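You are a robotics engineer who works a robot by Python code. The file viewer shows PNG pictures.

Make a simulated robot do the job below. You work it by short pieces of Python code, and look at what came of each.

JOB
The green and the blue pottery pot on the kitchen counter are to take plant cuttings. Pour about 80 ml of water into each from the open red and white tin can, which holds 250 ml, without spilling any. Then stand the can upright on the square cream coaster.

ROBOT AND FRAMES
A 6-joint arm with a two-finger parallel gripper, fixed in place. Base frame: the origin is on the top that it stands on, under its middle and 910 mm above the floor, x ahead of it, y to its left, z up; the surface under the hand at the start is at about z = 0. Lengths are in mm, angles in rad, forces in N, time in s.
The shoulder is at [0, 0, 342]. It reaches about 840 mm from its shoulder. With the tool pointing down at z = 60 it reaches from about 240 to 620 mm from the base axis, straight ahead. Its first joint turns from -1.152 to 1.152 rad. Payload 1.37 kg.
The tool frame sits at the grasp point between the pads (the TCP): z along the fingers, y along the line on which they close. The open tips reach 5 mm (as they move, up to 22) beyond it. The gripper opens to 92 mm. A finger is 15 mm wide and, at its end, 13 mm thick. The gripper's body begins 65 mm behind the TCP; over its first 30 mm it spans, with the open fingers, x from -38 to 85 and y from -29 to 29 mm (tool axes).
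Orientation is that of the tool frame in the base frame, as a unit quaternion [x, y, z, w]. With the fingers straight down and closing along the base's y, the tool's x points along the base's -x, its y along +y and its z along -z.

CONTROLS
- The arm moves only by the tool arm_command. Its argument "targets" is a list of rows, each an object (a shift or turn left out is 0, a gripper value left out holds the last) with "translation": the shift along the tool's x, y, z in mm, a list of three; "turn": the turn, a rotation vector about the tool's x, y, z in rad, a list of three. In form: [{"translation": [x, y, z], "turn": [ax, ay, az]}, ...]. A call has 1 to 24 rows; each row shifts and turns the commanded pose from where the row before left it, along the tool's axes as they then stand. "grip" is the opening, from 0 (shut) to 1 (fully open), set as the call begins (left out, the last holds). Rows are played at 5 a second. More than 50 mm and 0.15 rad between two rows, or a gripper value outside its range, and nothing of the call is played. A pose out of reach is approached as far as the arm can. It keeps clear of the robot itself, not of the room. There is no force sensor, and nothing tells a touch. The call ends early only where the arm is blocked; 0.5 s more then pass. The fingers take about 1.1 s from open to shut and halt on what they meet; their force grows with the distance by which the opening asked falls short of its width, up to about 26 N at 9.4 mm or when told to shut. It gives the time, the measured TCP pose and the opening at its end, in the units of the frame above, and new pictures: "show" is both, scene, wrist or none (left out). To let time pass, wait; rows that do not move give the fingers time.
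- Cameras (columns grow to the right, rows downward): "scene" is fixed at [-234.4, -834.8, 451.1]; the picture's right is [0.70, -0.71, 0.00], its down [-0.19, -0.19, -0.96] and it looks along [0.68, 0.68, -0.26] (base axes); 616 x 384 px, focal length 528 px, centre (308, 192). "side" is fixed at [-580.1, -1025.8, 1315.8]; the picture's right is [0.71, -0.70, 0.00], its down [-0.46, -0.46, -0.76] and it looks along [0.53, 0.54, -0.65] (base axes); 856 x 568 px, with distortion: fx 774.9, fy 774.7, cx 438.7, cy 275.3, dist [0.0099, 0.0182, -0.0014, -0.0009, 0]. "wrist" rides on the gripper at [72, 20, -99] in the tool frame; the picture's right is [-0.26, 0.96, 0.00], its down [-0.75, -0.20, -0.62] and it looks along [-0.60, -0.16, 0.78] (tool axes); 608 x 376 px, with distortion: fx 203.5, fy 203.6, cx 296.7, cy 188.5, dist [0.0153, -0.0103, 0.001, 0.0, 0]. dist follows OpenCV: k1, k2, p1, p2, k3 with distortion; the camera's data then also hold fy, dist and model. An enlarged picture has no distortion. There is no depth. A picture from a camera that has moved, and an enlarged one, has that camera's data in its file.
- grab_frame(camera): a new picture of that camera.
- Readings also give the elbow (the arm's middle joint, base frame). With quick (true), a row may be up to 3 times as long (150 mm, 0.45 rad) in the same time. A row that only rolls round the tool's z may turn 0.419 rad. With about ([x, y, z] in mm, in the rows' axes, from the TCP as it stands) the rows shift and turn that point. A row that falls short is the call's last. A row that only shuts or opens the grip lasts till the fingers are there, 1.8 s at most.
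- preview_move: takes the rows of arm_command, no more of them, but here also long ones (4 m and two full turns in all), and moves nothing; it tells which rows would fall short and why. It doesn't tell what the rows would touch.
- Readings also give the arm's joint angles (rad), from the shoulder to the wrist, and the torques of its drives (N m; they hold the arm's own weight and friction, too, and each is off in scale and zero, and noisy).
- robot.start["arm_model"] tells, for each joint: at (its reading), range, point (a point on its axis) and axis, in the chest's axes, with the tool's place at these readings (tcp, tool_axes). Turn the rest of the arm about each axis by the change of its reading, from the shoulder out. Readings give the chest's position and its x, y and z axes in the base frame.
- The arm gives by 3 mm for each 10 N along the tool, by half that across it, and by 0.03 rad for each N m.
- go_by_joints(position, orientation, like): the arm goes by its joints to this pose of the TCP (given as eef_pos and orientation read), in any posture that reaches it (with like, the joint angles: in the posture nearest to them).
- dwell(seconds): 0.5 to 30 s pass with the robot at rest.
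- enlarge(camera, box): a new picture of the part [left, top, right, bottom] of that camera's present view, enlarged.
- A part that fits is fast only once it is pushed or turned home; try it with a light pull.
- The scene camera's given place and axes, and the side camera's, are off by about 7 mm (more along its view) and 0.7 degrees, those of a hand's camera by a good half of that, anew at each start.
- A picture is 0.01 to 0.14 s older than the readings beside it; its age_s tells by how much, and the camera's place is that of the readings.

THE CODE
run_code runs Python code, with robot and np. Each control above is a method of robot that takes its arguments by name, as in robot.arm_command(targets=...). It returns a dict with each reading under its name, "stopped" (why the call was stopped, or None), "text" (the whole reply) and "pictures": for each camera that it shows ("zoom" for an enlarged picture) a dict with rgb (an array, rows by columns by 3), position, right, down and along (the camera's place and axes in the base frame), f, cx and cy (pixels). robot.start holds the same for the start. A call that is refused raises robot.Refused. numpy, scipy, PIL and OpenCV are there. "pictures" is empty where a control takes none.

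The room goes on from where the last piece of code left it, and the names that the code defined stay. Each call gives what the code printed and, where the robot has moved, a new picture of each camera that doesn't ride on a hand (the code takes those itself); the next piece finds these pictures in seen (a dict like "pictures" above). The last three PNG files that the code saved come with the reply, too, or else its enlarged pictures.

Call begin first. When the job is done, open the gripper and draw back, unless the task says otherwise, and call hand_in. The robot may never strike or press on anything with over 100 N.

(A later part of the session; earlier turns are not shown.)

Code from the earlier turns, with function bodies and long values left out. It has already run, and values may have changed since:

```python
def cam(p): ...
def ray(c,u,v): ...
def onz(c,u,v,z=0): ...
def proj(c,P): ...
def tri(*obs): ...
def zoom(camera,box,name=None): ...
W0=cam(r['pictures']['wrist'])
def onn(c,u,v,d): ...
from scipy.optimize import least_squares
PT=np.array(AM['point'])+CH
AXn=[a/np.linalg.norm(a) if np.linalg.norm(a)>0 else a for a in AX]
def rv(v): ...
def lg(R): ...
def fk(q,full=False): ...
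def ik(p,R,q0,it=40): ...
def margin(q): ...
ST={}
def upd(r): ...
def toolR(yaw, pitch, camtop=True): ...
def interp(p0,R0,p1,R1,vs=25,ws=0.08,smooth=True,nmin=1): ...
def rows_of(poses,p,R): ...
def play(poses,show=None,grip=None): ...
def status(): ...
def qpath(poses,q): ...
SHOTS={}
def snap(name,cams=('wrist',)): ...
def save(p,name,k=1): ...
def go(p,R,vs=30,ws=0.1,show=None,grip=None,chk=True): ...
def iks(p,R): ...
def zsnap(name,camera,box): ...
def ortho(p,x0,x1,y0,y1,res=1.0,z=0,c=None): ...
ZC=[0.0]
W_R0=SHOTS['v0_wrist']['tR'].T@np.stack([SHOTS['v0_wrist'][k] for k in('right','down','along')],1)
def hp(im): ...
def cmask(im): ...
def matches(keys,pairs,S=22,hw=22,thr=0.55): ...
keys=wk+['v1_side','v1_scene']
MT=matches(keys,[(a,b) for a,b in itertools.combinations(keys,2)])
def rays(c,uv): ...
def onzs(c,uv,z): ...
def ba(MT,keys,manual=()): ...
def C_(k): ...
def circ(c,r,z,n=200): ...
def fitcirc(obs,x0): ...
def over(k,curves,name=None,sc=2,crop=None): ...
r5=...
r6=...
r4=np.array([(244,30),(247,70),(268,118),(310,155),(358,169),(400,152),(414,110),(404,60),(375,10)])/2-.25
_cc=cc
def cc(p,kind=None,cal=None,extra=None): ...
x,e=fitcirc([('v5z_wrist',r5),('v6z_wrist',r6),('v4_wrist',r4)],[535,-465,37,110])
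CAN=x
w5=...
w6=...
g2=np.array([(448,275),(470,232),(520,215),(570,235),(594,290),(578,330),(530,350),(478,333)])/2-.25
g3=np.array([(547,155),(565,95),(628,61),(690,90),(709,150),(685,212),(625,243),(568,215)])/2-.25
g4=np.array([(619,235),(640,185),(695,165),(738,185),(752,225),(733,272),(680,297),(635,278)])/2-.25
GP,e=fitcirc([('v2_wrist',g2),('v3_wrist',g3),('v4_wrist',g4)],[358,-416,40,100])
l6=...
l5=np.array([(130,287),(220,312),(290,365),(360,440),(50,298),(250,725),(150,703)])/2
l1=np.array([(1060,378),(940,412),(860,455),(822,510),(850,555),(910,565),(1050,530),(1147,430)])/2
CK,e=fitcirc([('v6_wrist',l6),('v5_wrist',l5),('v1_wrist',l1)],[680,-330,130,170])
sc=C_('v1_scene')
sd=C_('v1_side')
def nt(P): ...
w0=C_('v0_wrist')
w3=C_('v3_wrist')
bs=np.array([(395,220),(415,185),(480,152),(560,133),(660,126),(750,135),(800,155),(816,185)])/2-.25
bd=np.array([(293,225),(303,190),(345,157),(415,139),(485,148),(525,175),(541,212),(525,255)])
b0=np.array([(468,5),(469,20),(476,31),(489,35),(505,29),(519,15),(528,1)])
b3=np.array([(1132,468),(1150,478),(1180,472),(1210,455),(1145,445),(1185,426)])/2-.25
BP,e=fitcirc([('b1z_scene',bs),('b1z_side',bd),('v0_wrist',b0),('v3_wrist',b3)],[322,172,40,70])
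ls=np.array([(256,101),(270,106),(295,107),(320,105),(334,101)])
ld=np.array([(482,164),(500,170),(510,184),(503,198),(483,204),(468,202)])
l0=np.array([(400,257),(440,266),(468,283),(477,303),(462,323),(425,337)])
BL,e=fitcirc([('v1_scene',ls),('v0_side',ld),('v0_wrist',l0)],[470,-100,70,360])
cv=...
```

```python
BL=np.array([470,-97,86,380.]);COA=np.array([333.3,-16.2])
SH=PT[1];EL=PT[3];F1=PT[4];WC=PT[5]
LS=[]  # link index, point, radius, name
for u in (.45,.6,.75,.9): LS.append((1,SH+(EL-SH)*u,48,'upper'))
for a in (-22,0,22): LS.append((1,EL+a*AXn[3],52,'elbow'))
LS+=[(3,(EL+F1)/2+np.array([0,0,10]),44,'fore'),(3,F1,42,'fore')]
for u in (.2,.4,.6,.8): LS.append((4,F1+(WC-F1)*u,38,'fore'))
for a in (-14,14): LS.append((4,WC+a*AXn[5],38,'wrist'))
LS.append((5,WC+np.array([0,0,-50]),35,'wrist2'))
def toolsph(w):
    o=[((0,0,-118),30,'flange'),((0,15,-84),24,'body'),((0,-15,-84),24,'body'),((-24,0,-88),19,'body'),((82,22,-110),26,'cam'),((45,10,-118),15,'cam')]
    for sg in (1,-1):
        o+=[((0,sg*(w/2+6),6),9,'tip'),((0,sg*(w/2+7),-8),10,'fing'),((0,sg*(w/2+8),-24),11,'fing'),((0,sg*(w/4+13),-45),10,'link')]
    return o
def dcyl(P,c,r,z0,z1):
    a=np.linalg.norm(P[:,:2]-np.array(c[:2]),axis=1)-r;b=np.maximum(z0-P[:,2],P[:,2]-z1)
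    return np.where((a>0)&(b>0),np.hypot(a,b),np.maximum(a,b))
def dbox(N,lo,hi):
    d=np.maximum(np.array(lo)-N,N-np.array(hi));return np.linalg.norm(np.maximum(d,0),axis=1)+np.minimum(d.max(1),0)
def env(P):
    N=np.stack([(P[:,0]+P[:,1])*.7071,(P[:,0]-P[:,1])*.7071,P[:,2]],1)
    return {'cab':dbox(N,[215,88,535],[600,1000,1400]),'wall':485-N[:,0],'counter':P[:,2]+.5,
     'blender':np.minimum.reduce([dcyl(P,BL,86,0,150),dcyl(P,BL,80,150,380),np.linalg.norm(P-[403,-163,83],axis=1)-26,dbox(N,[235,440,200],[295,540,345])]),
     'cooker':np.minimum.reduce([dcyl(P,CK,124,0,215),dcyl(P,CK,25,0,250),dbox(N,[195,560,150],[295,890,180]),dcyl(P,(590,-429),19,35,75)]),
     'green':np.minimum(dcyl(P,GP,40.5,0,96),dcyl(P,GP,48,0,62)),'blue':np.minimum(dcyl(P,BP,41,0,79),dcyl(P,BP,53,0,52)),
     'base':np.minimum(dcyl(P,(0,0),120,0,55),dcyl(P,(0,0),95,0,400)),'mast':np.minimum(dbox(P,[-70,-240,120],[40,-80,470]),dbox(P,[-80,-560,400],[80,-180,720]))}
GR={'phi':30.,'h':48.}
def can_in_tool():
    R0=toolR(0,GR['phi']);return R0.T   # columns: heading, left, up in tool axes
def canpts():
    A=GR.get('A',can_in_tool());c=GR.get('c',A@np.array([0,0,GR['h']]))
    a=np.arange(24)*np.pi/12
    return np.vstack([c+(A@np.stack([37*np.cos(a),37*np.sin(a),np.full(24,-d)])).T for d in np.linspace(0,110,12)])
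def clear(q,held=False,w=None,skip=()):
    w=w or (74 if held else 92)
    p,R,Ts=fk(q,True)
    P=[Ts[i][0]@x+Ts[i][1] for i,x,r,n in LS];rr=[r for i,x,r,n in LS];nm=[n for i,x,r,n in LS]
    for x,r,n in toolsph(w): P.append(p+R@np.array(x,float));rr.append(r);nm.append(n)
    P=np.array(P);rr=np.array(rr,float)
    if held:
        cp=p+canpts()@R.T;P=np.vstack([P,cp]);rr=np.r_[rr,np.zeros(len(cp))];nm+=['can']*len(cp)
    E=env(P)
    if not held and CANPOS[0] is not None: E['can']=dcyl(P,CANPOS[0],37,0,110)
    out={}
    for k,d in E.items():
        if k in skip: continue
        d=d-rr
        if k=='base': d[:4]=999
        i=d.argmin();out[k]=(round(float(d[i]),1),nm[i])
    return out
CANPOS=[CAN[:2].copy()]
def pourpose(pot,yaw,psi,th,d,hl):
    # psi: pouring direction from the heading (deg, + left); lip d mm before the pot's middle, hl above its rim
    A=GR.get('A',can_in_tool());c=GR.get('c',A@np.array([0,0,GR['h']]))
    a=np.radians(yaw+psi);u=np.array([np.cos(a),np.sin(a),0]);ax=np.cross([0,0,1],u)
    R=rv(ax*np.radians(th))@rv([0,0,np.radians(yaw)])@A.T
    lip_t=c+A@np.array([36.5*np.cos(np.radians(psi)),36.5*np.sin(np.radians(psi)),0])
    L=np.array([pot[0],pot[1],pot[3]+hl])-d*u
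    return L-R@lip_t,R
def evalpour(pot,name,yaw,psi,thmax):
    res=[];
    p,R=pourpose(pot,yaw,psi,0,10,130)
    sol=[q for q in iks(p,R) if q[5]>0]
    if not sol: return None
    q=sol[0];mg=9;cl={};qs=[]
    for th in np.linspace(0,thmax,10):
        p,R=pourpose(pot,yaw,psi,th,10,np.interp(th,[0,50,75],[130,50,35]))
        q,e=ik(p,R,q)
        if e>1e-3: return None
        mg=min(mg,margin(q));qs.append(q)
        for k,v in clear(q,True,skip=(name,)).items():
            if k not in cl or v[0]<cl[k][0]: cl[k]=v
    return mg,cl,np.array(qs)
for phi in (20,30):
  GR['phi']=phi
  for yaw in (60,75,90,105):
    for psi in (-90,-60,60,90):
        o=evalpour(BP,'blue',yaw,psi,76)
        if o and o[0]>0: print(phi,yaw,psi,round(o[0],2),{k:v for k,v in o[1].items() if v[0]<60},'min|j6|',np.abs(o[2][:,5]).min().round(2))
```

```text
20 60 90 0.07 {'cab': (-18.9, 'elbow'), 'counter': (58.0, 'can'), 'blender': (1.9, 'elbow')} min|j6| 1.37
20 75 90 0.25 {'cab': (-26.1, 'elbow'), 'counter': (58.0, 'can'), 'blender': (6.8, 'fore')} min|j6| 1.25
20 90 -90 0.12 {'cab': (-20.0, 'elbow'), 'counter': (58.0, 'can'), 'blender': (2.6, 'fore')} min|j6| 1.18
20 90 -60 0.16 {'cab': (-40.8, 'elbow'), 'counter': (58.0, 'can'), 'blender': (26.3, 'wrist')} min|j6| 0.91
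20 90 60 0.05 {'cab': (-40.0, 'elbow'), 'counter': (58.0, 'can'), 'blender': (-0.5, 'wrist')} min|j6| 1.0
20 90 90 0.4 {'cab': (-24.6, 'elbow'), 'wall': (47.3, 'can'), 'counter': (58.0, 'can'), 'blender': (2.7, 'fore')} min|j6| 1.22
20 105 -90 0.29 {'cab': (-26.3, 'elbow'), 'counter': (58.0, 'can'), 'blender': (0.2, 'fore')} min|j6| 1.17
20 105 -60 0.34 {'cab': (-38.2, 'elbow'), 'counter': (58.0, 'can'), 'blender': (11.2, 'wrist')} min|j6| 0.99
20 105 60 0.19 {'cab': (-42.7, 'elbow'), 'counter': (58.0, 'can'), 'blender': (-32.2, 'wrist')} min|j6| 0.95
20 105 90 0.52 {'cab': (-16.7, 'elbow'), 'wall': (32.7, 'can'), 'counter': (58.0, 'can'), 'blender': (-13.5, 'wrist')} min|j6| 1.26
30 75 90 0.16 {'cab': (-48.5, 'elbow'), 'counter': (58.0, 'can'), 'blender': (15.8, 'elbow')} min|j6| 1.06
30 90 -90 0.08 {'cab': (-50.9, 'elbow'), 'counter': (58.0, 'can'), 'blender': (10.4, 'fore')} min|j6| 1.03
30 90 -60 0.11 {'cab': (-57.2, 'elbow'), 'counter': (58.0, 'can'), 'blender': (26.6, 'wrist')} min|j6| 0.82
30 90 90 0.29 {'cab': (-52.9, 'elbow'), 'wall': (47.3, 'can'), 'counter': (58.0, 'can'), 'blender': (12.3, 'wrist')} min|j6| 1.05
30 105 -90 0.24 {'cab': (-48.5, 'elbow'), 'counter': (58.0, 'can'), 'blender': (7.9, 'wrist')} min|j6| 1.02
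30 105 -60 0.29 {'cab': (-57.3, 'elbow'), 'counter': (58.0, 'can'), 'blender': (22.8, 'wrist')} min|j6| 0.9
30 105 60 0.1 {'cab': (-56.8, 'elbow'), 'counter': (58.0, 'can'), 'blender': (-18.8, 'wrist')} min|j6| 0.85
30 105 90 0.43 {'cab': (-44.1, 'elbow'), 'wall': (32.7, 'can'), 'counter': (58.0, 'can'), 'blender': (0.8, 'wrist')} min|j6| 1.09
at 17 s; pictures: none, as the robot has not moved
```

```python
def cylpts(a,b,r0,r1=None,n=16,m=None):
    r1=r1 or r0;a=np.array(a,float);b=np.array(b,float);d=b-a;L=np.linalg.norm(d);d/=L
    u=np.cross(d,[.3,.5,.81]);u/=np.linalg.norm(u);v=np.cross(d,u)
    m=m or max(2,int(L/22)+1);an=np.arange(n)*2*np.pi/n
    return np.vstack([a+d*L*s_+(r0+(r1-r0)*s_)*(np.outer(np.cos(an),u)+np.outer(np.sin(an),v)) for s_ in np.linspace(0,1,m)])
dF=AXn[4]
F0=F1-dF*((F1-EL)@dF)
ARM=[(1,cylpts(SH+(EL-SH)*.4,EL,44,40),'upper'),(1,cylpts(EL-46*AXn[3],EL+46*AXn[3],41,n=24),'elbow'),
     (3,cylpts(F0+dF*10,F1,36,38),'fore0'),(4,cylpts(F1,WC-dF*25,38,32),'fore'),(4,cylpts(WC-36*AXn[5],WC+36*AXn[5],31),'wrist'),(5,cylpts(WC-[0,0,25],WC-[0,0,68],32),'wrist2')]
def armpts(q):
    p,R,Ts=fk(q,True);return [(P@Ts[i][0].T+Ts[i][1],n) for i,P,n in ARM]
zsnap('armz','scene',[180,0,500,200]);zsnap('armz','side',[370,140,650,320])
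A=[P for P,n in armpts(ST['q'])]
over('armz_scene',A,'a.png');over('armz_side',A,'b.png',1)
over('v0_side',[P for P,n in armpts(SHOTS['v0_side']['q'])],'c.png',4,[1000,200,2100,900])
```

```text
at 17 s; pictures: a.png, b.png, c.png
```

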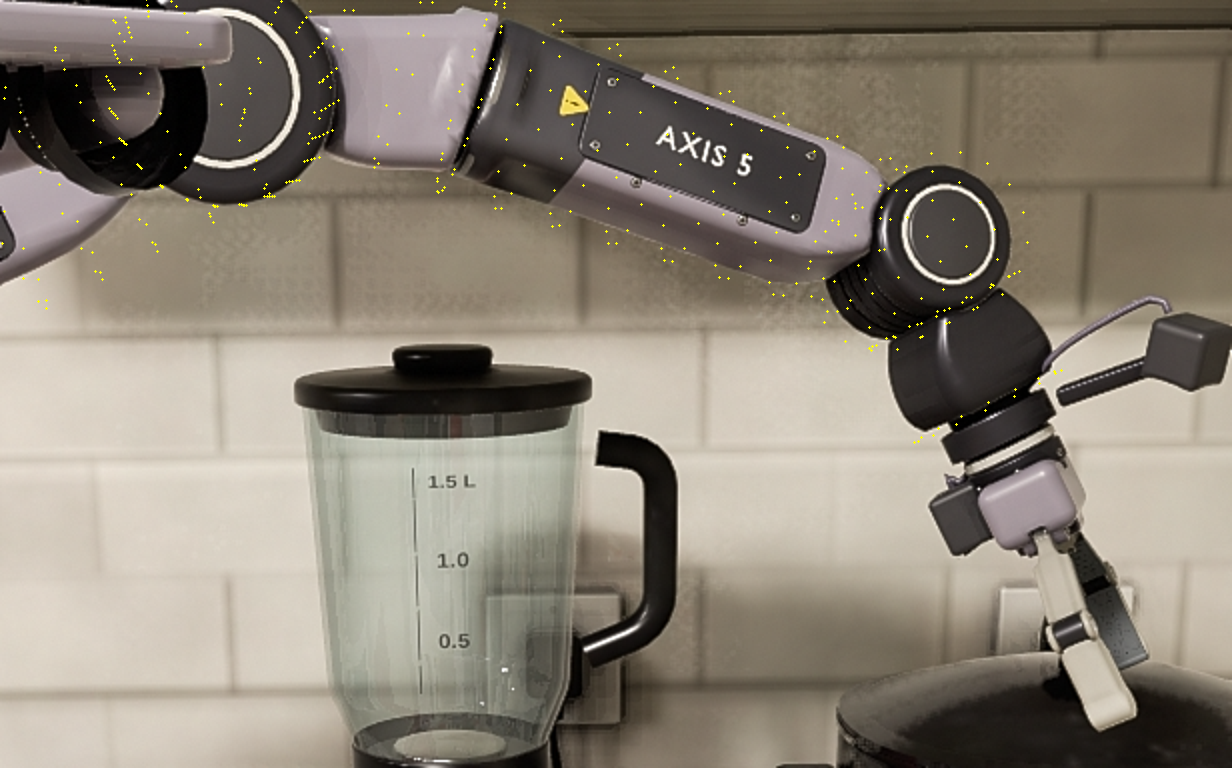

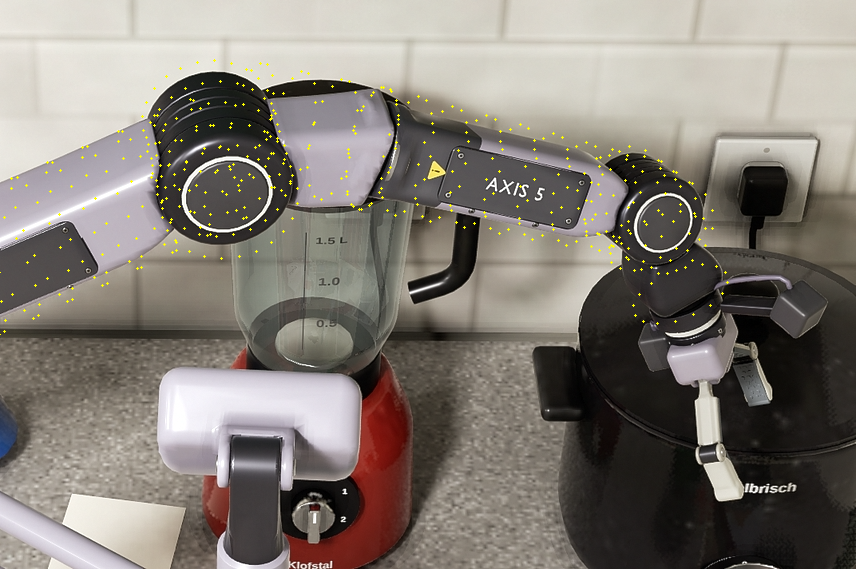

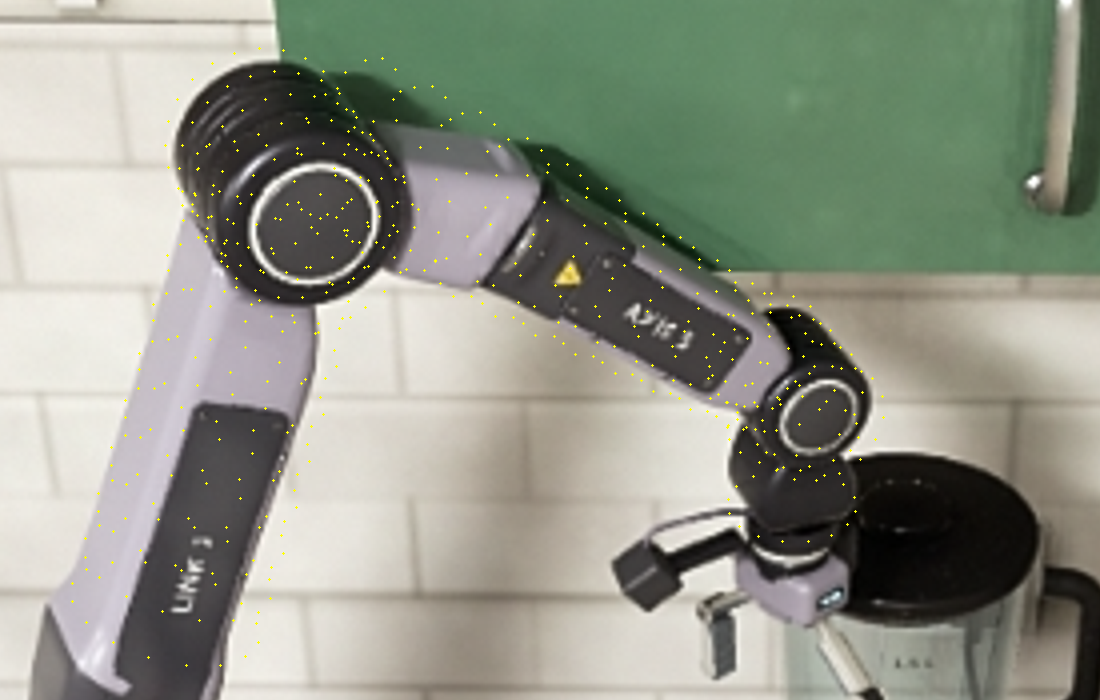

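```python
def toolsph(w):
    o=[((0,0,-118),27,'flange'),((0,12,-82),22,'body'),((0,-12,-82),22,'body'),((-24,0,-86),19,'body'),((86,24,-112),28,'cam'),((45,10,-118),15,'cam'),((55,15,-135),12,'cam')]
    for sg in (1,-1):
        o+=[((0,sg*(w/2+6),6),9,'tip'),((0,sg*(w/2+7),-8),10,'fing'),((0,sg*(w/2+8),-24),11,'fing'),((0,sg*(w/4+13),-45),10,'link')]
    return o
CAB=[215,88,535]
_env=env
def env(P):
    E=_env(P);N=np.stack([(P[:,0]+P[:,1])*.7071,(P[:,0]-P[:,1])*.7071,P[:,2]],1)
    E['cab']=dbox(N,CAB,[600,1000,1400]);return E
ARMN=sum([[n]*len(P) for i,P,n in ARM],[])
def clear(q,held=False,w=None,skip=()):
    w=w or (74 if held else 92)
    p,R,Ts=fk(q,True)
    P=[P@Ts[i][0].T+Ts[i][1] for i,P,n in ARM];nm=list(ARMN);rr=[0]*len(nm)
    for x,r,n in toolsph(w): P.append([p+R@np.array(x,float)]);rr.append(r);nm.append(n)
    P=np.vstack(P);rr=np.array(rr,float)
    if held:
        cp=p+canpts()@R.T;P=np.vstack([P,cp]);rr=np.r_[rr,np.zeros(len(cp))];nm+=['can']*len(cp)
    E=env(P)
    if not held and CANPOS[0] is not None: E['can']=dcyl(P,CANPOS[0],37,0,110)
    out={}
    for k,d in E.items():
        if k in skip: continue
        d=d-rr
        if k=='base': d[:len(ARM[0][1])]=999
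        i=d.argmin();out[k]=(round(float(d[i]),1),nm[i])
    return out
def check(poses,q=None,held=False,w=None,skip=(),lim=70,verbose=True):
    q=ST['q'] if q is None else q
    cl={};mg=9;me=0;dq=0;j6=9
    for i,(p,R) in enumerate(poses):
        q1,e=ik(p,R,q);dq=max(dq,np.abs(q1-q).max());q=q1;me=max(me,e);mg=min(mg,margin(q));j6=min(j6,abs(q[5]))
        for k,v in clear(q,held,w,skip).items():
            if k not in cl or v[0]<cl[k][0]: cl[k]=v+(i,)
    if verbose: print('n',len(poses),'margin %.2f ikerr %.4f maxdq %.2f minj6 %.2f'%(mg,me,dq,j6),{k:v for k,v in cl.items() if v[0]<lim},'qend',q)
    return dict(mg=mg,me=me,cl=cl,q=q,dq=dq,minc=min(v[0] for v in cl.values()))
def jpath(q0,q1,vs=35,ws=0.11):
    for n in range(4,200,2):
        u=np.linspace(0,1,n+1);u=3*u*u-2*u**3
        ps=[fk(q0+(q1-q0)*x) for x in u]
        if all(np.linalg.norm(a[0]-b[0])<vs and np.linalg.norm(lg(a[1].T@b[1]))<ws for a,b in zip(ps,ps[1:])): return ps[1:]
for q in iks([330,-220,300],toolR(85,10,False)): print(q,clear(q))
qa=[q for q in iks([330,-220,300],toolR(85,10,False)) if q[5]>0][0]
qm=iks([330,-400,300],toolR(30,80,False))[0];print(qm)
ps=jpath(ST['q'],qm)+jpath(qm,qa);o=check(ps)
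```

```text
[ 0.919  0.947  0.     1.48   0.785  1.923 -2.652] {'cab': (205.2, 'elbow'), 'wall': (360.3, 'tip'), 'counter': (207.3, 'cam'), 'blender': (61.0, 'tip'), 'cooker': (185.6, 'fing'), 'green': (123.3, 'cam'), 'blue': (377.9, 'tip'), 'base': (207.4, 'elbow'), 'mast': (-2.5, 'upper'), 'can': (244.3, 'cam')}
[ 0.919  0.947  0.     1.48  -2.356 -1.923  0.49 ] {'cab': (205.2, 'elbow'), 'wall': (360.3, 'tip'), 'counter': (207.3, 'cam'), 'blender': (61.0, 'tip'), 'cooker': (185.6, 'fing'), 'green': (123.3, 'cam'), 'blue': (377.9, 'tip'), 'base': (207.4, 'elbow'), 'mast': (-2.5, 'upper'), 'can': (244.3, 'cam')}
[ 0.946  0.691  0.     1.377  0.199  1.064 -1.565]
n 44 margin 0.08 ikerr 0.0000 maxdq 0.07 minj6 0.82 {'blender': (61.0, 'tip', 43), 'cooker': (30.9, 'tip', 0), 'mast': (-17.6, 'upper', 21)} qend [ 0.919  0.947  0.     1.48   0.785  1.923 -2.652]
at 17 s; pictures: none, as the robot has not moved
```

```python
_env2=env
def env(P):
    E=_env2(P)
    E['mast']=np.minimum.reduce([dbox(P,[-65,-230,130],[35,-175,460]),dbox(P,[-55,-245,120],[35,-80,205]),dbox(P,[-70,-560,400],[55,-180,520]),dbox(P,[-90,-560,400],[90,-400,720])]);return E
qa=[q for q in iks([370,-260,320],toolR(62,10,False)) if q[5]>0][0]
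qm=iks([370,-370,310],toolR(30,80,False))[0]
ps=jpath(ST['q'],qm)+jpath(qm,qa);o=check(ps)
if o['minc']>25 and o['mg']>0.05:
    play(ps);status();p=snap('v7',('wrist','scene','side'));save(p,'a.png',2)
```

```text
n 42 margin 0.13 ikerr 0.0000 maxdq 0.08 minj6 0.82 {'cooker': (30.8, 'tip', 0), 'mast': (10.1, 'upper', 41)} qend [ 0.992  0.9    0.     1.502  1.074  1.764 -2.496]
at 17 s; pictures: none, as the robot has not moved
```

```python
def wristcam(p,R):
    M=R@W_R0;c=dict(W0);c['position']=p+R@np.array([72,20,-99.]);c['right'],c['down'],c['along']=M.T;return cc(c,'wrist')
tg=np.array([[224,93,541],[480,220,541],[500,-190,541],[230,80,700]],float)
rng=np.random.default_rng(0);best=[]
for i in range(1500):
    q=np.array([rng.uniform(.6,.85),rng.uniform(.6,1.3),0,rng.uniform(.8,1.8),rng.uniform(.8,1.9),rng.uniform(1,1.85),rng.uniform(-2.6,-1)])
    p,R=fk(q);c=wristcam(p,R)
    if ((tg-c['position'])@c['along']).min()<50: continue
    uv=proj(c,tg)
    if uv[:,0].min()<30 or uv[:,0].max()>580 or uv[:,1].min()<20 or uv[:,1].max()>260: continue
    best.append((min(v[0] for v in clear(q).values()),q,p))
best.sort(key=lambda t:-t[0])
for b in best[:4]: print(b)
qa=best[0][1]
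ps=jpath(ST['q'],qa);o=check(ps)
```

```text
(45.5, array([ 0.715,  1.179,  0.   ,  0.814,  1.815,  1.828, -2.361]), array([ 561.896, -246.52 ,  424.62 ]))
(27.6, array([ 0.727,  1.186,  0.   ,  0.829,  1.719,  1.817, -2.446]), array([ 557.24 , -246.728,  399.998]))
(25.2, array([ 0.765,  0.65 ,  0.   ,  0.857,  0.988,  1.624, -1.573]), array([ 484.761, -241.058,  550.449]))
(3.3, array([ 0.784,  0.619,  0.   ,  1.464,  1.57 ,  1.781, -2.533]), array([ 458.21 , -188.754,  524.549]))
n 34 margin 0.18 ikerr 0.0000 maxdq 0.09 minj6 0.82 {'blender': (-8.8, 'tip', 24), 'cooker': (5.3, 'tip', 10), 'mast': (56.7, 'upper', 32)} qend [ 0.715  1.179  0.     0.814  1.815  1.828 -2.361]
at 17 s; pictures: none, as the robot has not moved
```

```python
tg=np.array([[224,93,541],[370,-50,541]],float)
best=[]
for i in range(4000):
    q=np.array([rng.uniform(.7,.9),rng.uniform(.2,1.1),0,rng.uniform(.6,1.9),rng.uniform(0,1.9),rng.uniform(.8,1.85),rng.uniform(-2.8,-1)])
    p,R=fk(q);c=wristcam(p,R)
    if ((tg-c['position'])@c['along']).min()<50: continue
    uv=proj(c,tg)
    if uv[:,0].min()<30 or uv[:,0].max()>580 or uv[:,1].min()<20 or uv[:,1].max()>340: continue
    if any(150<u<450 and v>140 for u,v in uv[:1]): continue
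    best.append((min(v[0] for v in clear(q).values()),q,p,uv[0]))
best.sort(key=lambda t:-t[0])
for b in best[:6]: print(b)
qa=best[0][1]
qm=iks([400,-420,360],toolR(-70,75))[0];print(qm)
ps=jpath(ST['q'],qm)+jpath(qm,qa);o=check(ps)
```

```text
(96.1, array([ 0.711,  0.232,  0.   ,  1.186,  0.273,  1.615, -1.74 ]), array([ 341.722, -225.083,  570.99 ]), array([549.444, 249.4  ]))
(95.1, array([ 0.745,  0.228,  0.   ,  1.282,  0.223,  1.671, -1.662]), array([ 309.85 , -227.56 ,  542.973]), array([540.546, 239.104]))
(94.4, array([ 0.71 ,  0.245,  0.   ,  1.113,  0.324,  1.808, -1.587]), array([ 326.11 , -201.067,  587.34 ]), array([515.85 , 187.235]))
(93.0, array([ 0.711,  0.254,  0.   ,  0.869,  0.176,  1.754, -1.713]), array([ 332.102, -241.895,  646.415]), array([548.701, 247.254]))
(92.7, array([ 0.701,  0.259,  0.   ,  1.153,  0.063,  1.561, -1.302]), array([ 334.333, -266.125,  564.243]), array([512.123, 200.298]))
(89.1, array([ 0.789,  0.254,  0.   ,  1.611,  0.36 ,  1.394, -1.932]), array([ 314.546, -221.272,  447.885]), array([541.16, 306.  ]))
[ 0.772  0.704  0.     1.145 -0.129  1.059 -2.642]
n 22 margin 0.34 ikerr 0.0000 maxdq 0.10 minj6 0.83 {'cooker': (36.2, 'tip', 0), 'mast': (48.5, 'upper', 7)} qend [ 0.711  0.232  0.     1.186  0.273  1.615 -1.74 ]
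at 17 s; pictures: none, as the robot has not moved
```

```python
play(ps);status();p=snap('v7',('wrist','scene','side'));save(p,'a.png',2)
save(zsnap('v7z','wrist',[460,190,608,320]),'b.png',2)
```

```text
t 22.3 p [ 340.1 -226.   570.6] err [-1.622 -0.917 -0.39 ] rot err deg [-0.021  0.052 -0.265] q [ 0.714  0.229  0.     1.192  0.272  1.611 -1.74 ] open 92.1
at 22 s; pictures: scene, side, a.png, b.png
```

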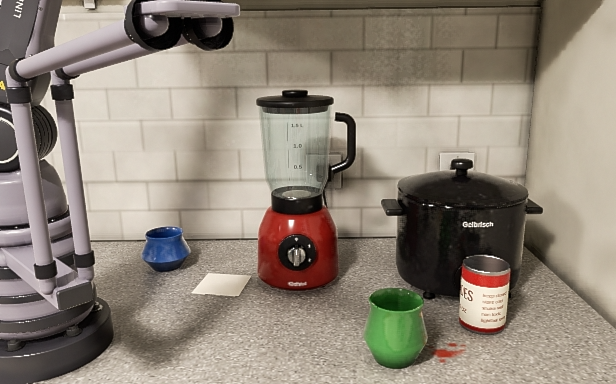

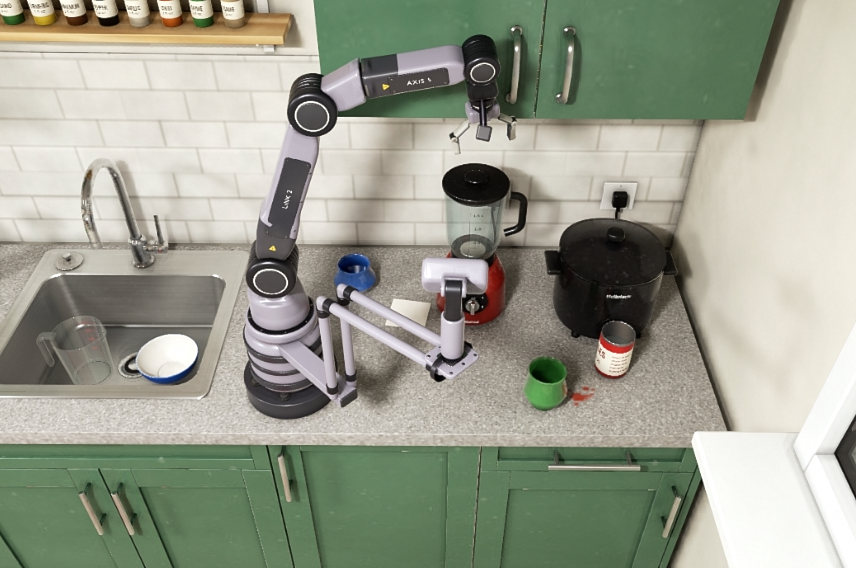

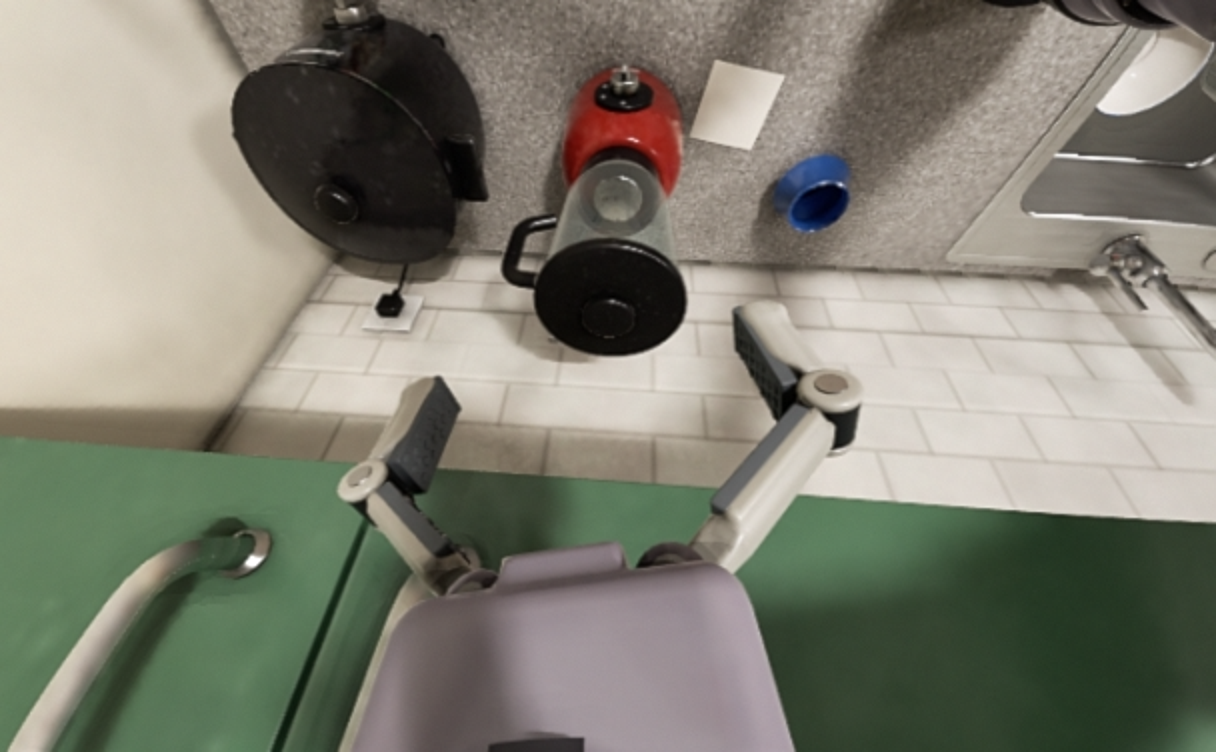

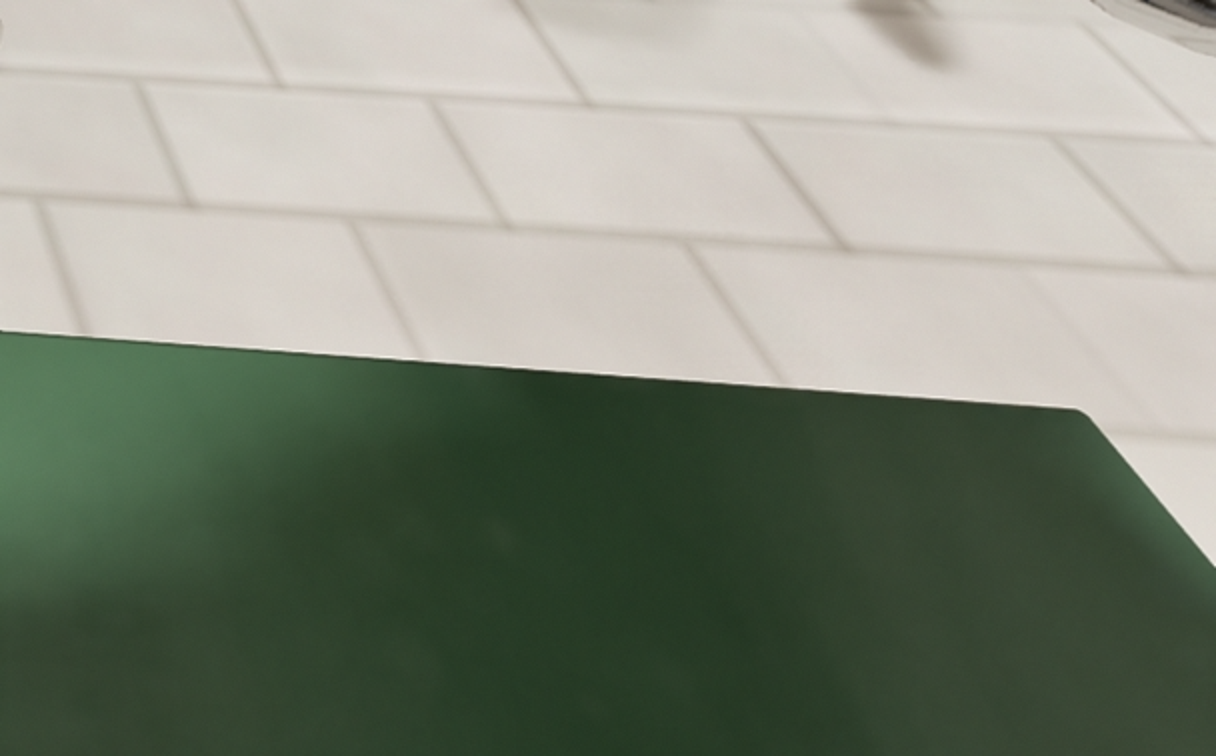

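```python
w7=C_('v7_wrist')
P,e=tri((C_('v7z_wrist'),542.5,204.5),(C_('v4_side'),325,116));print(P,nt(P),e)
for u,v in [(0,218),(165,230),(300,240),(600,261)]:
    print(nt(onz(w7,u,v,P[2])))
P2,e=tri((w7,122,276),(sd,560,98));print('handle foot',nt(P2),e)
P2,e=tri((w7,304,158),(sd,475,175),(sc,295,92));print('blender cap',P2,e)
l7=np.array([(534,300),(552,258),(610,240),(668,258),(687,298),(665,338),(612,356),(555,338)])/2
print(fitcirc([('v1_scene',np.array([(256,101),(334,101)])),('v7_wrist',l7),('v0_wrist',l0)],[470,-100,70,360]))
print(onz(w7,305.5,149,355))
b7=np.array([(788,213),(797,192),(823,181),(845,187),(849,200),(835,222),(808,232),(793,226)])/2-.25
print(fitcirc([('b1z_scene',bs),('b1z_side',bd),('v0_wrist',b0),('v3_wrist',b3),('v7_wrist',b7)],[305,150,40,70]))
print(nt(ST['p']))
over('v7_wrist',[circ(BL,76,352,60),circ(BL,86,15,60),circ(BP,BP[2],BP[3],30)],'a.png')
save(zsnap('v7y','wrist',[330,20,450,130]),'b.png',2)
```

```text
[191.709  47.427 571.676] [169.093 102.022 571.676] [0.8, 0.8]
[169.729 716.93  571.676]
[167.527 529.434 571.676]
[168.618 395.171 571.676]
[168.464 118.232 571.676]
handle foot [164.764 544.935 616.625] [0.3, 0.3]
blender cap [467.06  -98.692 377.39 ] [2.4, 3.4, 1.7]
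(array([468.241, -98.351,  76.007, 361.118]), np.float64(4.230537541163958))
[ 462.208 -101.254  355.   ]
(array([305.253, 148.283,  40.24 ,  78.176]), np.float64(1.5096440156434343))
[ 80.68  400.289 570.6  ]
at 22 s; pictures: a.png, b.png
```

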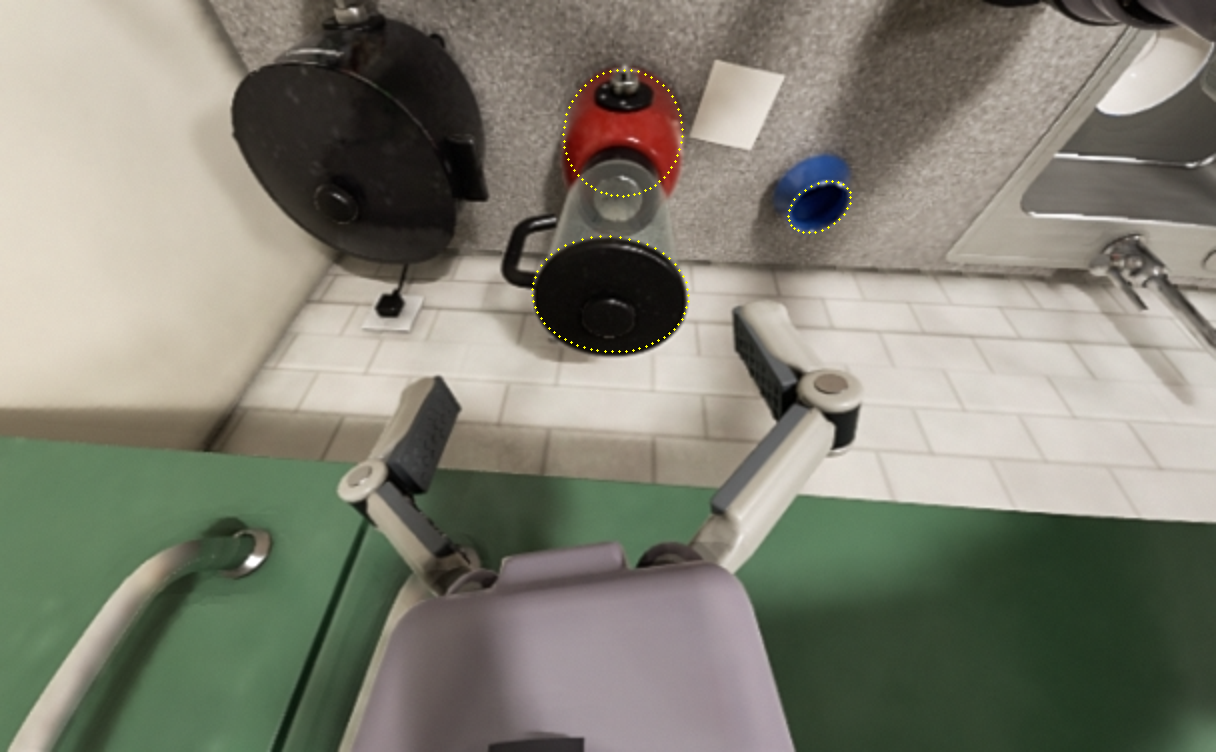

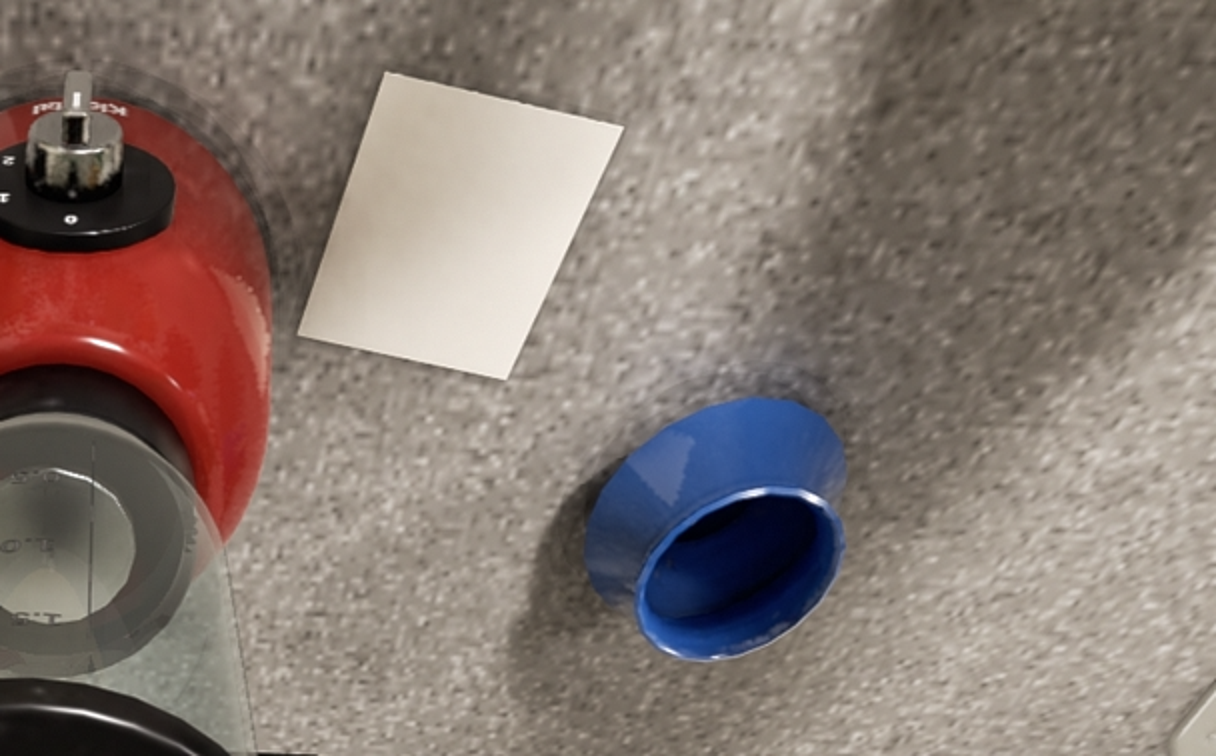

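```python
BL=np.array([468.5,-98,86,380.]);BP=np.array([305.3,148.3,40.2,78.2])
def env(P):
    N=np.stack([(P[:,0]+P[:,1])*.7071,(P[:,0]-P[:,1])*.7071,P[:,2]],1)
    return {'cab':np.minimum(dbox(N,[165,98,566],[600,1000,1400]),dbox(N,[125,430,600],[200,570,800])),'wall':485-N[:,0],'counter':P[:,2]+.5,
     'blender':np.minimum.reduce([dcyl(P,BL,86,0,145),dcyl(P,BL,66,145,260),dcyl(P,BL,73,260,345),dcyl(P,BL,78,342,365),dcyl(P,BL,28,342,382),np.linalg.norm(P-[403,-163,83],axis=1)-26,dbox(N,[235,440,200],[295,540,345])]),
     'cooker':np.minimum.reduce([dcyl(P,CK,124,0,215),dcyl(P,CK,25,0,250),dbox(N,[195,560,150],[295,890,180]),dcyl(P,(590,-429),19,35,75)]),
     'green':np.minimum(dcyl(P,GP,40.5,0,96),dcyl(P,GP,48,0,62)),'blue':np.minimum(dcyl(P,BP,41,0,79),dcyl(P,BP,53,0,52)),
     'base':np.minimum(dcyl(P,(0,0),120,0,55),dcyl(P,(0,0),95,0,400)),
     'mast':np.minimum.reduce([dbox(P,[-65,-230,130],[35,-175,460]),dbox(P,[-55,-245,120],[35,-80,205]),dbox(P,[-70,-560,400],[55,-180,520]),dbox(P,[-90,-560,400],[90,-400,720])])}
def needh(pot,name,yaw,psi,th,d,gap=6):
    for hl in range(10,140,3):
        p,R=pourpose(pot,yaw,psi,th,d,hl)
        T=toolsph(74);P=np.vstack([p+np.array([x for x,r,n in T],float)@R.T,p+canpts()@R.T]);rr=np.r_[[r for x,r,n in T],np.zeros(len(P)-len(T))]
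        if (env(P)[name]-rr).min()>gap: return hl
def evalpour(pot,name,yaw,psi,ths,d=10):
    q=None;mg=9;cl={};qs=[];hs=[]
    for th in ths:
        hl=needh(pot,name,yaw,psi,th,d);hs.append(hl)
        p,R=pourpose(pot,yaw,psi,th,d,hl)
        if q is None:
            sol=[q for q in iks(p,R) if q[5]>0]
            if not sol: return None
            q=sol[0]
        q,e=ik(p,R,q)
        if e>1e-3: return None
        mg=min(mg,margin(q));qs.append(q)
        for k,v in clear(q,True,skip=(name,)).items():
            if k not in cl or v[0]<cl[k][0]: cl[k]=v
    return mg,cl,np.array(qs),hs
for phi in (20,30):
  GR['phi']=phi
  for yaw in (60,75,90,105):
    for psi in (-90,-60,-45,45,60,90):
        o=evalpour(BP,'blue',yaw,psi,[55,62,75])
        if o and o[0]>0: print(phi,yaw,psi,round(o[0],2),{k:v for k,v in o[1].items() if v[0]<55 and k!='counter'},o[3])
```

```text
20 60 -90 0.05 {'blender': (13.9, 'elbow')} [49, 46, 34]
20 60 -60 0.03 {'cab': (16.4, 'elbow')} [43, 34, 16]
20 60 -45 0.05 {'cab': (-16.8, 'elbow')} [31, 25, 16]
20 60 90 0.08 {'blender': (14.9, 'elbow')} [49, 46, 34]
20 75 -90 0.17 {'blender': (11.3, 'fore0')} [49, 46, 34]
20 75 -60 0.18 {'cab': (7.4, 'elbow'), 'blender': (44.4, 'fore')} [43, 34, 16]
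20 75 -45 0.19 {'cab': (-15.9, 'elbow')} [31, 25, 16]
20 75 90 0.26 {'blender': (10.6, 'fore0')} [49, 46, 34]
20 90 -90 0.32 {'blender': (9.6, 'fore0')} [49, 46, 34]
20 90 -60 0.33 {'cab': (5.8, 'elbow'), 'blender': (33.8, 'fore')} [43, 34, 16]
20 90 -45 0.34 {'cab': (-12.5, 'elbow'), 'blender': (47.8, 'wrist')} [31, 25, 16]
20 90 45 0.01 {'cab': (-13.7, 'elbow')} [31, 25, 16]
20 90 60 0.09 {'cab': (6.8, 'elbow')} [43, 34, 16]
20 90 90 0.41 {'wall': (47.6, 'can'), 'blender': (9.0, 'fore0')} [49, 46, 34]
20 105 -90 0.48 {'blender': (4.2, 'fore0')} [49, 46, 34]
20 105 -60 0.49 {'cab': (10.6, 'elbow'), 'blender': (25.9, 'wrist')} [43, 34, 16]
20 105 -45 0.48 {'cab': (-5.7, 'elbow'), 'blender': (33.3, 'wrist')} [31, 25, 16]
20 105 45 0.12 {'cab': (-16.1, 'elbow')} [31, 25, 16]
20 105 60 0.22 {'cab': (6.0, 'elbow'), 'blender': (39.9, 'fore')} [43, 34, 16]
20 105 90 0.52 {'wall': (32.9, 'can'), 'blender': (0.6, 'wrist')} [49, 46, 34]
30 60 -90 0.09 {'blender': (25.1, 'fore0')} [49, 46, 37]
30 60 -60 0.11 {'cab': (-3.1, 'elbow')} [43, 25, 16]
30 60 -45 0.14 {'cab': (-22.2, 'elbow')} [31, 25, 16]
30 75 -90 0.22 {'blender': (20.6, 'fore0')} [49, 46, 37]
30 75 -60 0.25 {'cab': (-6.2, 'elbow'), 'blender': (46.4, 'fore')} [43, 25, 16]
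30 75 -45 0.26 {'cab': (-22.0, 'elbow')} [31, 25, 16]
30 75 90 0.16 {'blender': (26.4, 'fore0')} [49, 46, 37]
30 90 -90 0.37 {'blender': (16.6, 'fore0')} [49, 46, 37]
30 90 -60 0.39 {'cab': (-3.8, 'elbow'), 'blender': (43.0, 'wrist')} [43, 25, 16]
30 90 -45 0.39 {'cab': (-18.1, 'elbow')} [31, 25, 16]
30 90 60 0.02 {'cab': (-3.2, 'elbow')} [43, 25, 16]
30 90 90 0.29 {'wall': (47.6, 'can'), 'blender': (23.3, 'fore0')} [49, 46, 37]
30 105 -90 0.52 {'blender': (14.7, 'fore')} [49, 46, 37]
30 105 -60 0.53 {'cab': (2.6, 'elbow'), 'blender': (33.3, 'wrist')} [43, 25, 16]
30 105 -45 0.51 {'cab': (-11.7, 'elbow'), 'blender': (43.9, 'wrist')} [31, 25, 16]
30 105 45 0.03 {'cab': (-22.7, 'elbow')} [31, 25, 16]
30 105 60 0.13 {'cab': (-6.3, 'elbow')} [43, 25, 16]
30 105 90 0.43 {'wall': (32.9, 'can'), 'blender': (16.4, 'fore0')} [49, 46, 37]
at 22 s; pictures: none, as the robot has not moved
```

```python
GR['phi']=30
def upose(wc_r,az,wz,rel):
    R=toolR(az+rel,GR['phi']);a=np.radians(az)
    return np.array([wc_r*np.cos(a),wc_r*np.sin(a),wz])+194*R[:,2],R
for r_ in (255,270,290,310):
    for wz in (170,190,210,230,250):
        p,R=upose(r_,-45,wz,90);so=[q for q in iks(p,R) if q[5]>0]
        if not so: print(r_,wz,None);continue
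        o=check([upose(r_,az,wz,90) for az in range(-45,1,3)],so[0],True,verbose=False)
        print(r_,wz,round(o['mg'],2),{k:v for k,v in o['cl'].items() if k in('cab','blender','blue','green','counter')})
for yaw in (55,65,75,85):
    for psi in (-85,-80,-75,-70):
        o=evalpour(BP,'blue',yaw,psi,[55,62,75])
        if o and o[0]>0: print(yaw,psi,round(o[0],2),{k:v for k,v in o[1].items() if v[0]<65 and k!='counter'},o[3])
```

```text
255 170 0.2 {'cab': (87.0, 'elbow', 7), 'counter': (11.5, 'can', 0), 'blender': (14.5, 'fore0', 11), 'green': (229.5, 'wrist', 0), 'blue': (-38.0, 'can', 12)}
255 190 0.16 {'cab': (64.8, 'elbow', 7), 'counter': (31.5, 'can', 0), 'blender': (26.4, 'fore0', 11), 'green': (237.7, 'wrist', 0), 'blue': (-38.0, 'can', 12)}
255 210 0.13 {'cab': (42.5, 'elbow', 7), 'counter': (51.5, 'can', 0), 'blender': (39.0, 'tip', 1), 'green': (245.9, 'wrist', 0), 'blue': (-28.0, 'can', 11)}
255 230 0.1 {'cab': (19.5, 'elbow', 8), 'counter': (71.5, 'can', 0), 'blender': (39.0, 'tip', 1), 'green': (252.6, 'wrist', 0), 'blue': (-8.0, 'can', 9)}
255 250 0.07 {'cab': (-3.3, 'elbow', 9), 'counter': (91.5, 'can', 0), 'blender': (39.2, 'tip', 1), 'green': (259.7, 'wrist', 0), 'blue': (12.0, 'can', 9)}
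270 170 0.25 {'cab': (81.9, 'elbow', 7), 'counter': (11.5, 'can', 0), 'blender': (15.9, 'fore0', 11), 'green': (217.8, 'wrist', 0), 'blue': (-37.5, 'can', 15)}
270 190 0.21 {'cab': (60.2, 'elbow', 7), 'counter': (31.5, 'can', 0), 'blender': (26.2, 'tip', 1), 'green': (225.5, 'wrist', 0), 'blue': (-37.5, 'can', 15)}
270 210 0.18 {'cab': (38.3, 'elbow', 8), 'counter': (51.5, 'can', 0), 'blender': (26.2, 'tip', 1), 'green': (231.3, 'wrist', 0), 'blue': (-28.0, 'can', 11)}
270 230 0.15 {'cab': (16.0, 'elbow', 8), 'counter': (71.5, 'can', 0), 'blender': (26.2, 'tip', 1), 'green': (237.6, 'wrist', 0), 'blue': (-8.0, 'can', 10)}
270 250 0.12 {'cab': (-5.9, 'elbow', 9), 'counter': (91.5, 'can', 0), 'blender': (26.6, 'tip', 1), 'green': (245.4, 'wrist', 0), 'blue': (12.0, 'can', 9)}
290 170 0.31 {'cab': (76.9, 'elbow', 7), 'counter': (11.5, 'can', 0), 'blender': (8.3, 'tip', 2), 'green': (201.6, 'wrist', 0), 'blue': (-32.0, 'can', 12)}
290 190 0.28 {'cab': (55.8, 'elbow', 7), 'counter': (31.5, 'can', 0), 'blender': (8.3, 'tip', 2), 'green': (205.4, 'wrist', 0), 'blue': (-32.0, 'can', 12)}
290 210 0.24 {'cab': (34.5, 'elbow', 8), 'counter': (51.5, 'can', 0), 'blender': (8.3, 'tip', 2), 'green': (210.7, 'wrist', 0), 'blue': (-28.0, 'can', 11)}
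290 230 0.21 {'cab': (13.1, 'elbow', 8), 'counter': (71.5, 'can', 0), 'blender': (8.3, 'tip', 2), 'green': (217.8, 'wrist', 0), 'blue': (-8.0, 'can', 10)}
290 250 0.19 {'cab': (-7.8, 'elbow', 9), 'counter': (91.5, 'can', 0), 'blender': (9.0, 'tip', 2), 'green': (226.7, 'wrist', 0), 'blue': (12.0, 'can', 10)}
310 170 0.33 {'cab': (73.7, 'elbow', 7), 'counter': (11.5, 'can', 0), 'blender': (-9.2, 'tip', 2), 'green': (179.8, 'wrist', 0), 'blue': (-35.5, 'can', 12)}
310 190 0.33 {'cab': (53.1, 'elbow', 8), 'counter': (31.5, 'can', 0), 'blender': (-9.2, 'tip', 2), 'green': (184.1, 'wrist', 0), 'blue': (-35.5, 'can', 12)}
310 210 0.31 {'cab': (32.5, 'elbow', 8), 'counter': (51.5, 'can', 0), 'blender': (-9.2, 'tip', 2), 'green': (190.6, 'wrist', 0), 'blue': (-28.0, 'can', 12)}
310 230 0.28 {'cab': (11.9, 'elbow', 8), 'counter': (71.5, 'can', 0), 'blender': (-9.2, 'tip', 2), 'green': (199.0, 'wrist', 0), 'blue': (-8.0, 'can', 11)}
310 250 0.26 {'cab': (-8.2, 'elbow', 9), 'counter': (91.5, 'can', 0), 'blender': (-4.0, 'tip', 2), 'green': (209.2, 'wrist', 0), 'blue': (12.0, 'can', 10)}
55 -85 0.05 {'blender': (31.4, 'fore0')} [49, 43, 34]
55 -80 0.05 {'cab': (54.0, 'elbow'), 'blender': (38.6, 'fore0')} [49, 43, 31]
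55 -75 0.05 {'cab': (37.2, 'elbow'), 'blender': (43.3, 'fore0')} [49, 43, 25]
55 -70 0.05 {'cab': (21.1, 'elbow'), 'blender': (48.1, 'fore0')} [49, 40, 22]
65 -85 0.13 {'cab': (59.0, 'elbow'), 'blender': (28.3, 'fore0')} [49, 43, 34]
65 -80 0.13 {'cab': (43.5, 'elbow'), 'blender': (34.3, 'fore0')} [49, 43, 31]
65 -75 0.13 {'cab': (28.2, 'elbow'), 'blender': (36.1, 'fore0')} [49, 43, 25]
65 -70 0.14 {'cab': (14.0, 'elbow'), 'blender': (42.7, 'fore')} [49, 40, 22]
75 -85 0.22 {'cab': (50.6, 'elbow'), 'blender': (24.5, 'fore0')} [49, 43, 34]
75 -80 0.22 {'cab': (36.5, 'elbow'), 'blender': (27.2, 'fore')} [49, 43, 31]
75 -75 0.23 {'cab': (22.9, 'elbow'), 'blender': (31.4, 'fore0')} [49, 43, 25]
75 -70 0.23 {'cab': (10.3, 'elbow'), 'blender': (35.3, 'fore')} [49, 40, 22]
85 -85 0.32 {'cab': (46.1, 'elbow'), 'blender': (19.9, 'fore0')} [49, 43, 34]
85 -80 0.32 {'cab': (33.3, 'elbow'), 'blender': (23.4, 'fore')} [49, 43, 31]
85 -75 0.32 {'cab': (21.1, 'elbow'), 'blender': (26.5, 'fore')} [49, 43, 25]
85 -70 0.33 {'cab': (9.7, 'elbow'), 'blender': (32.1, 'fore')} [49, 40, 22]
at 22 s; pictures: none, as the robot has not moved
```

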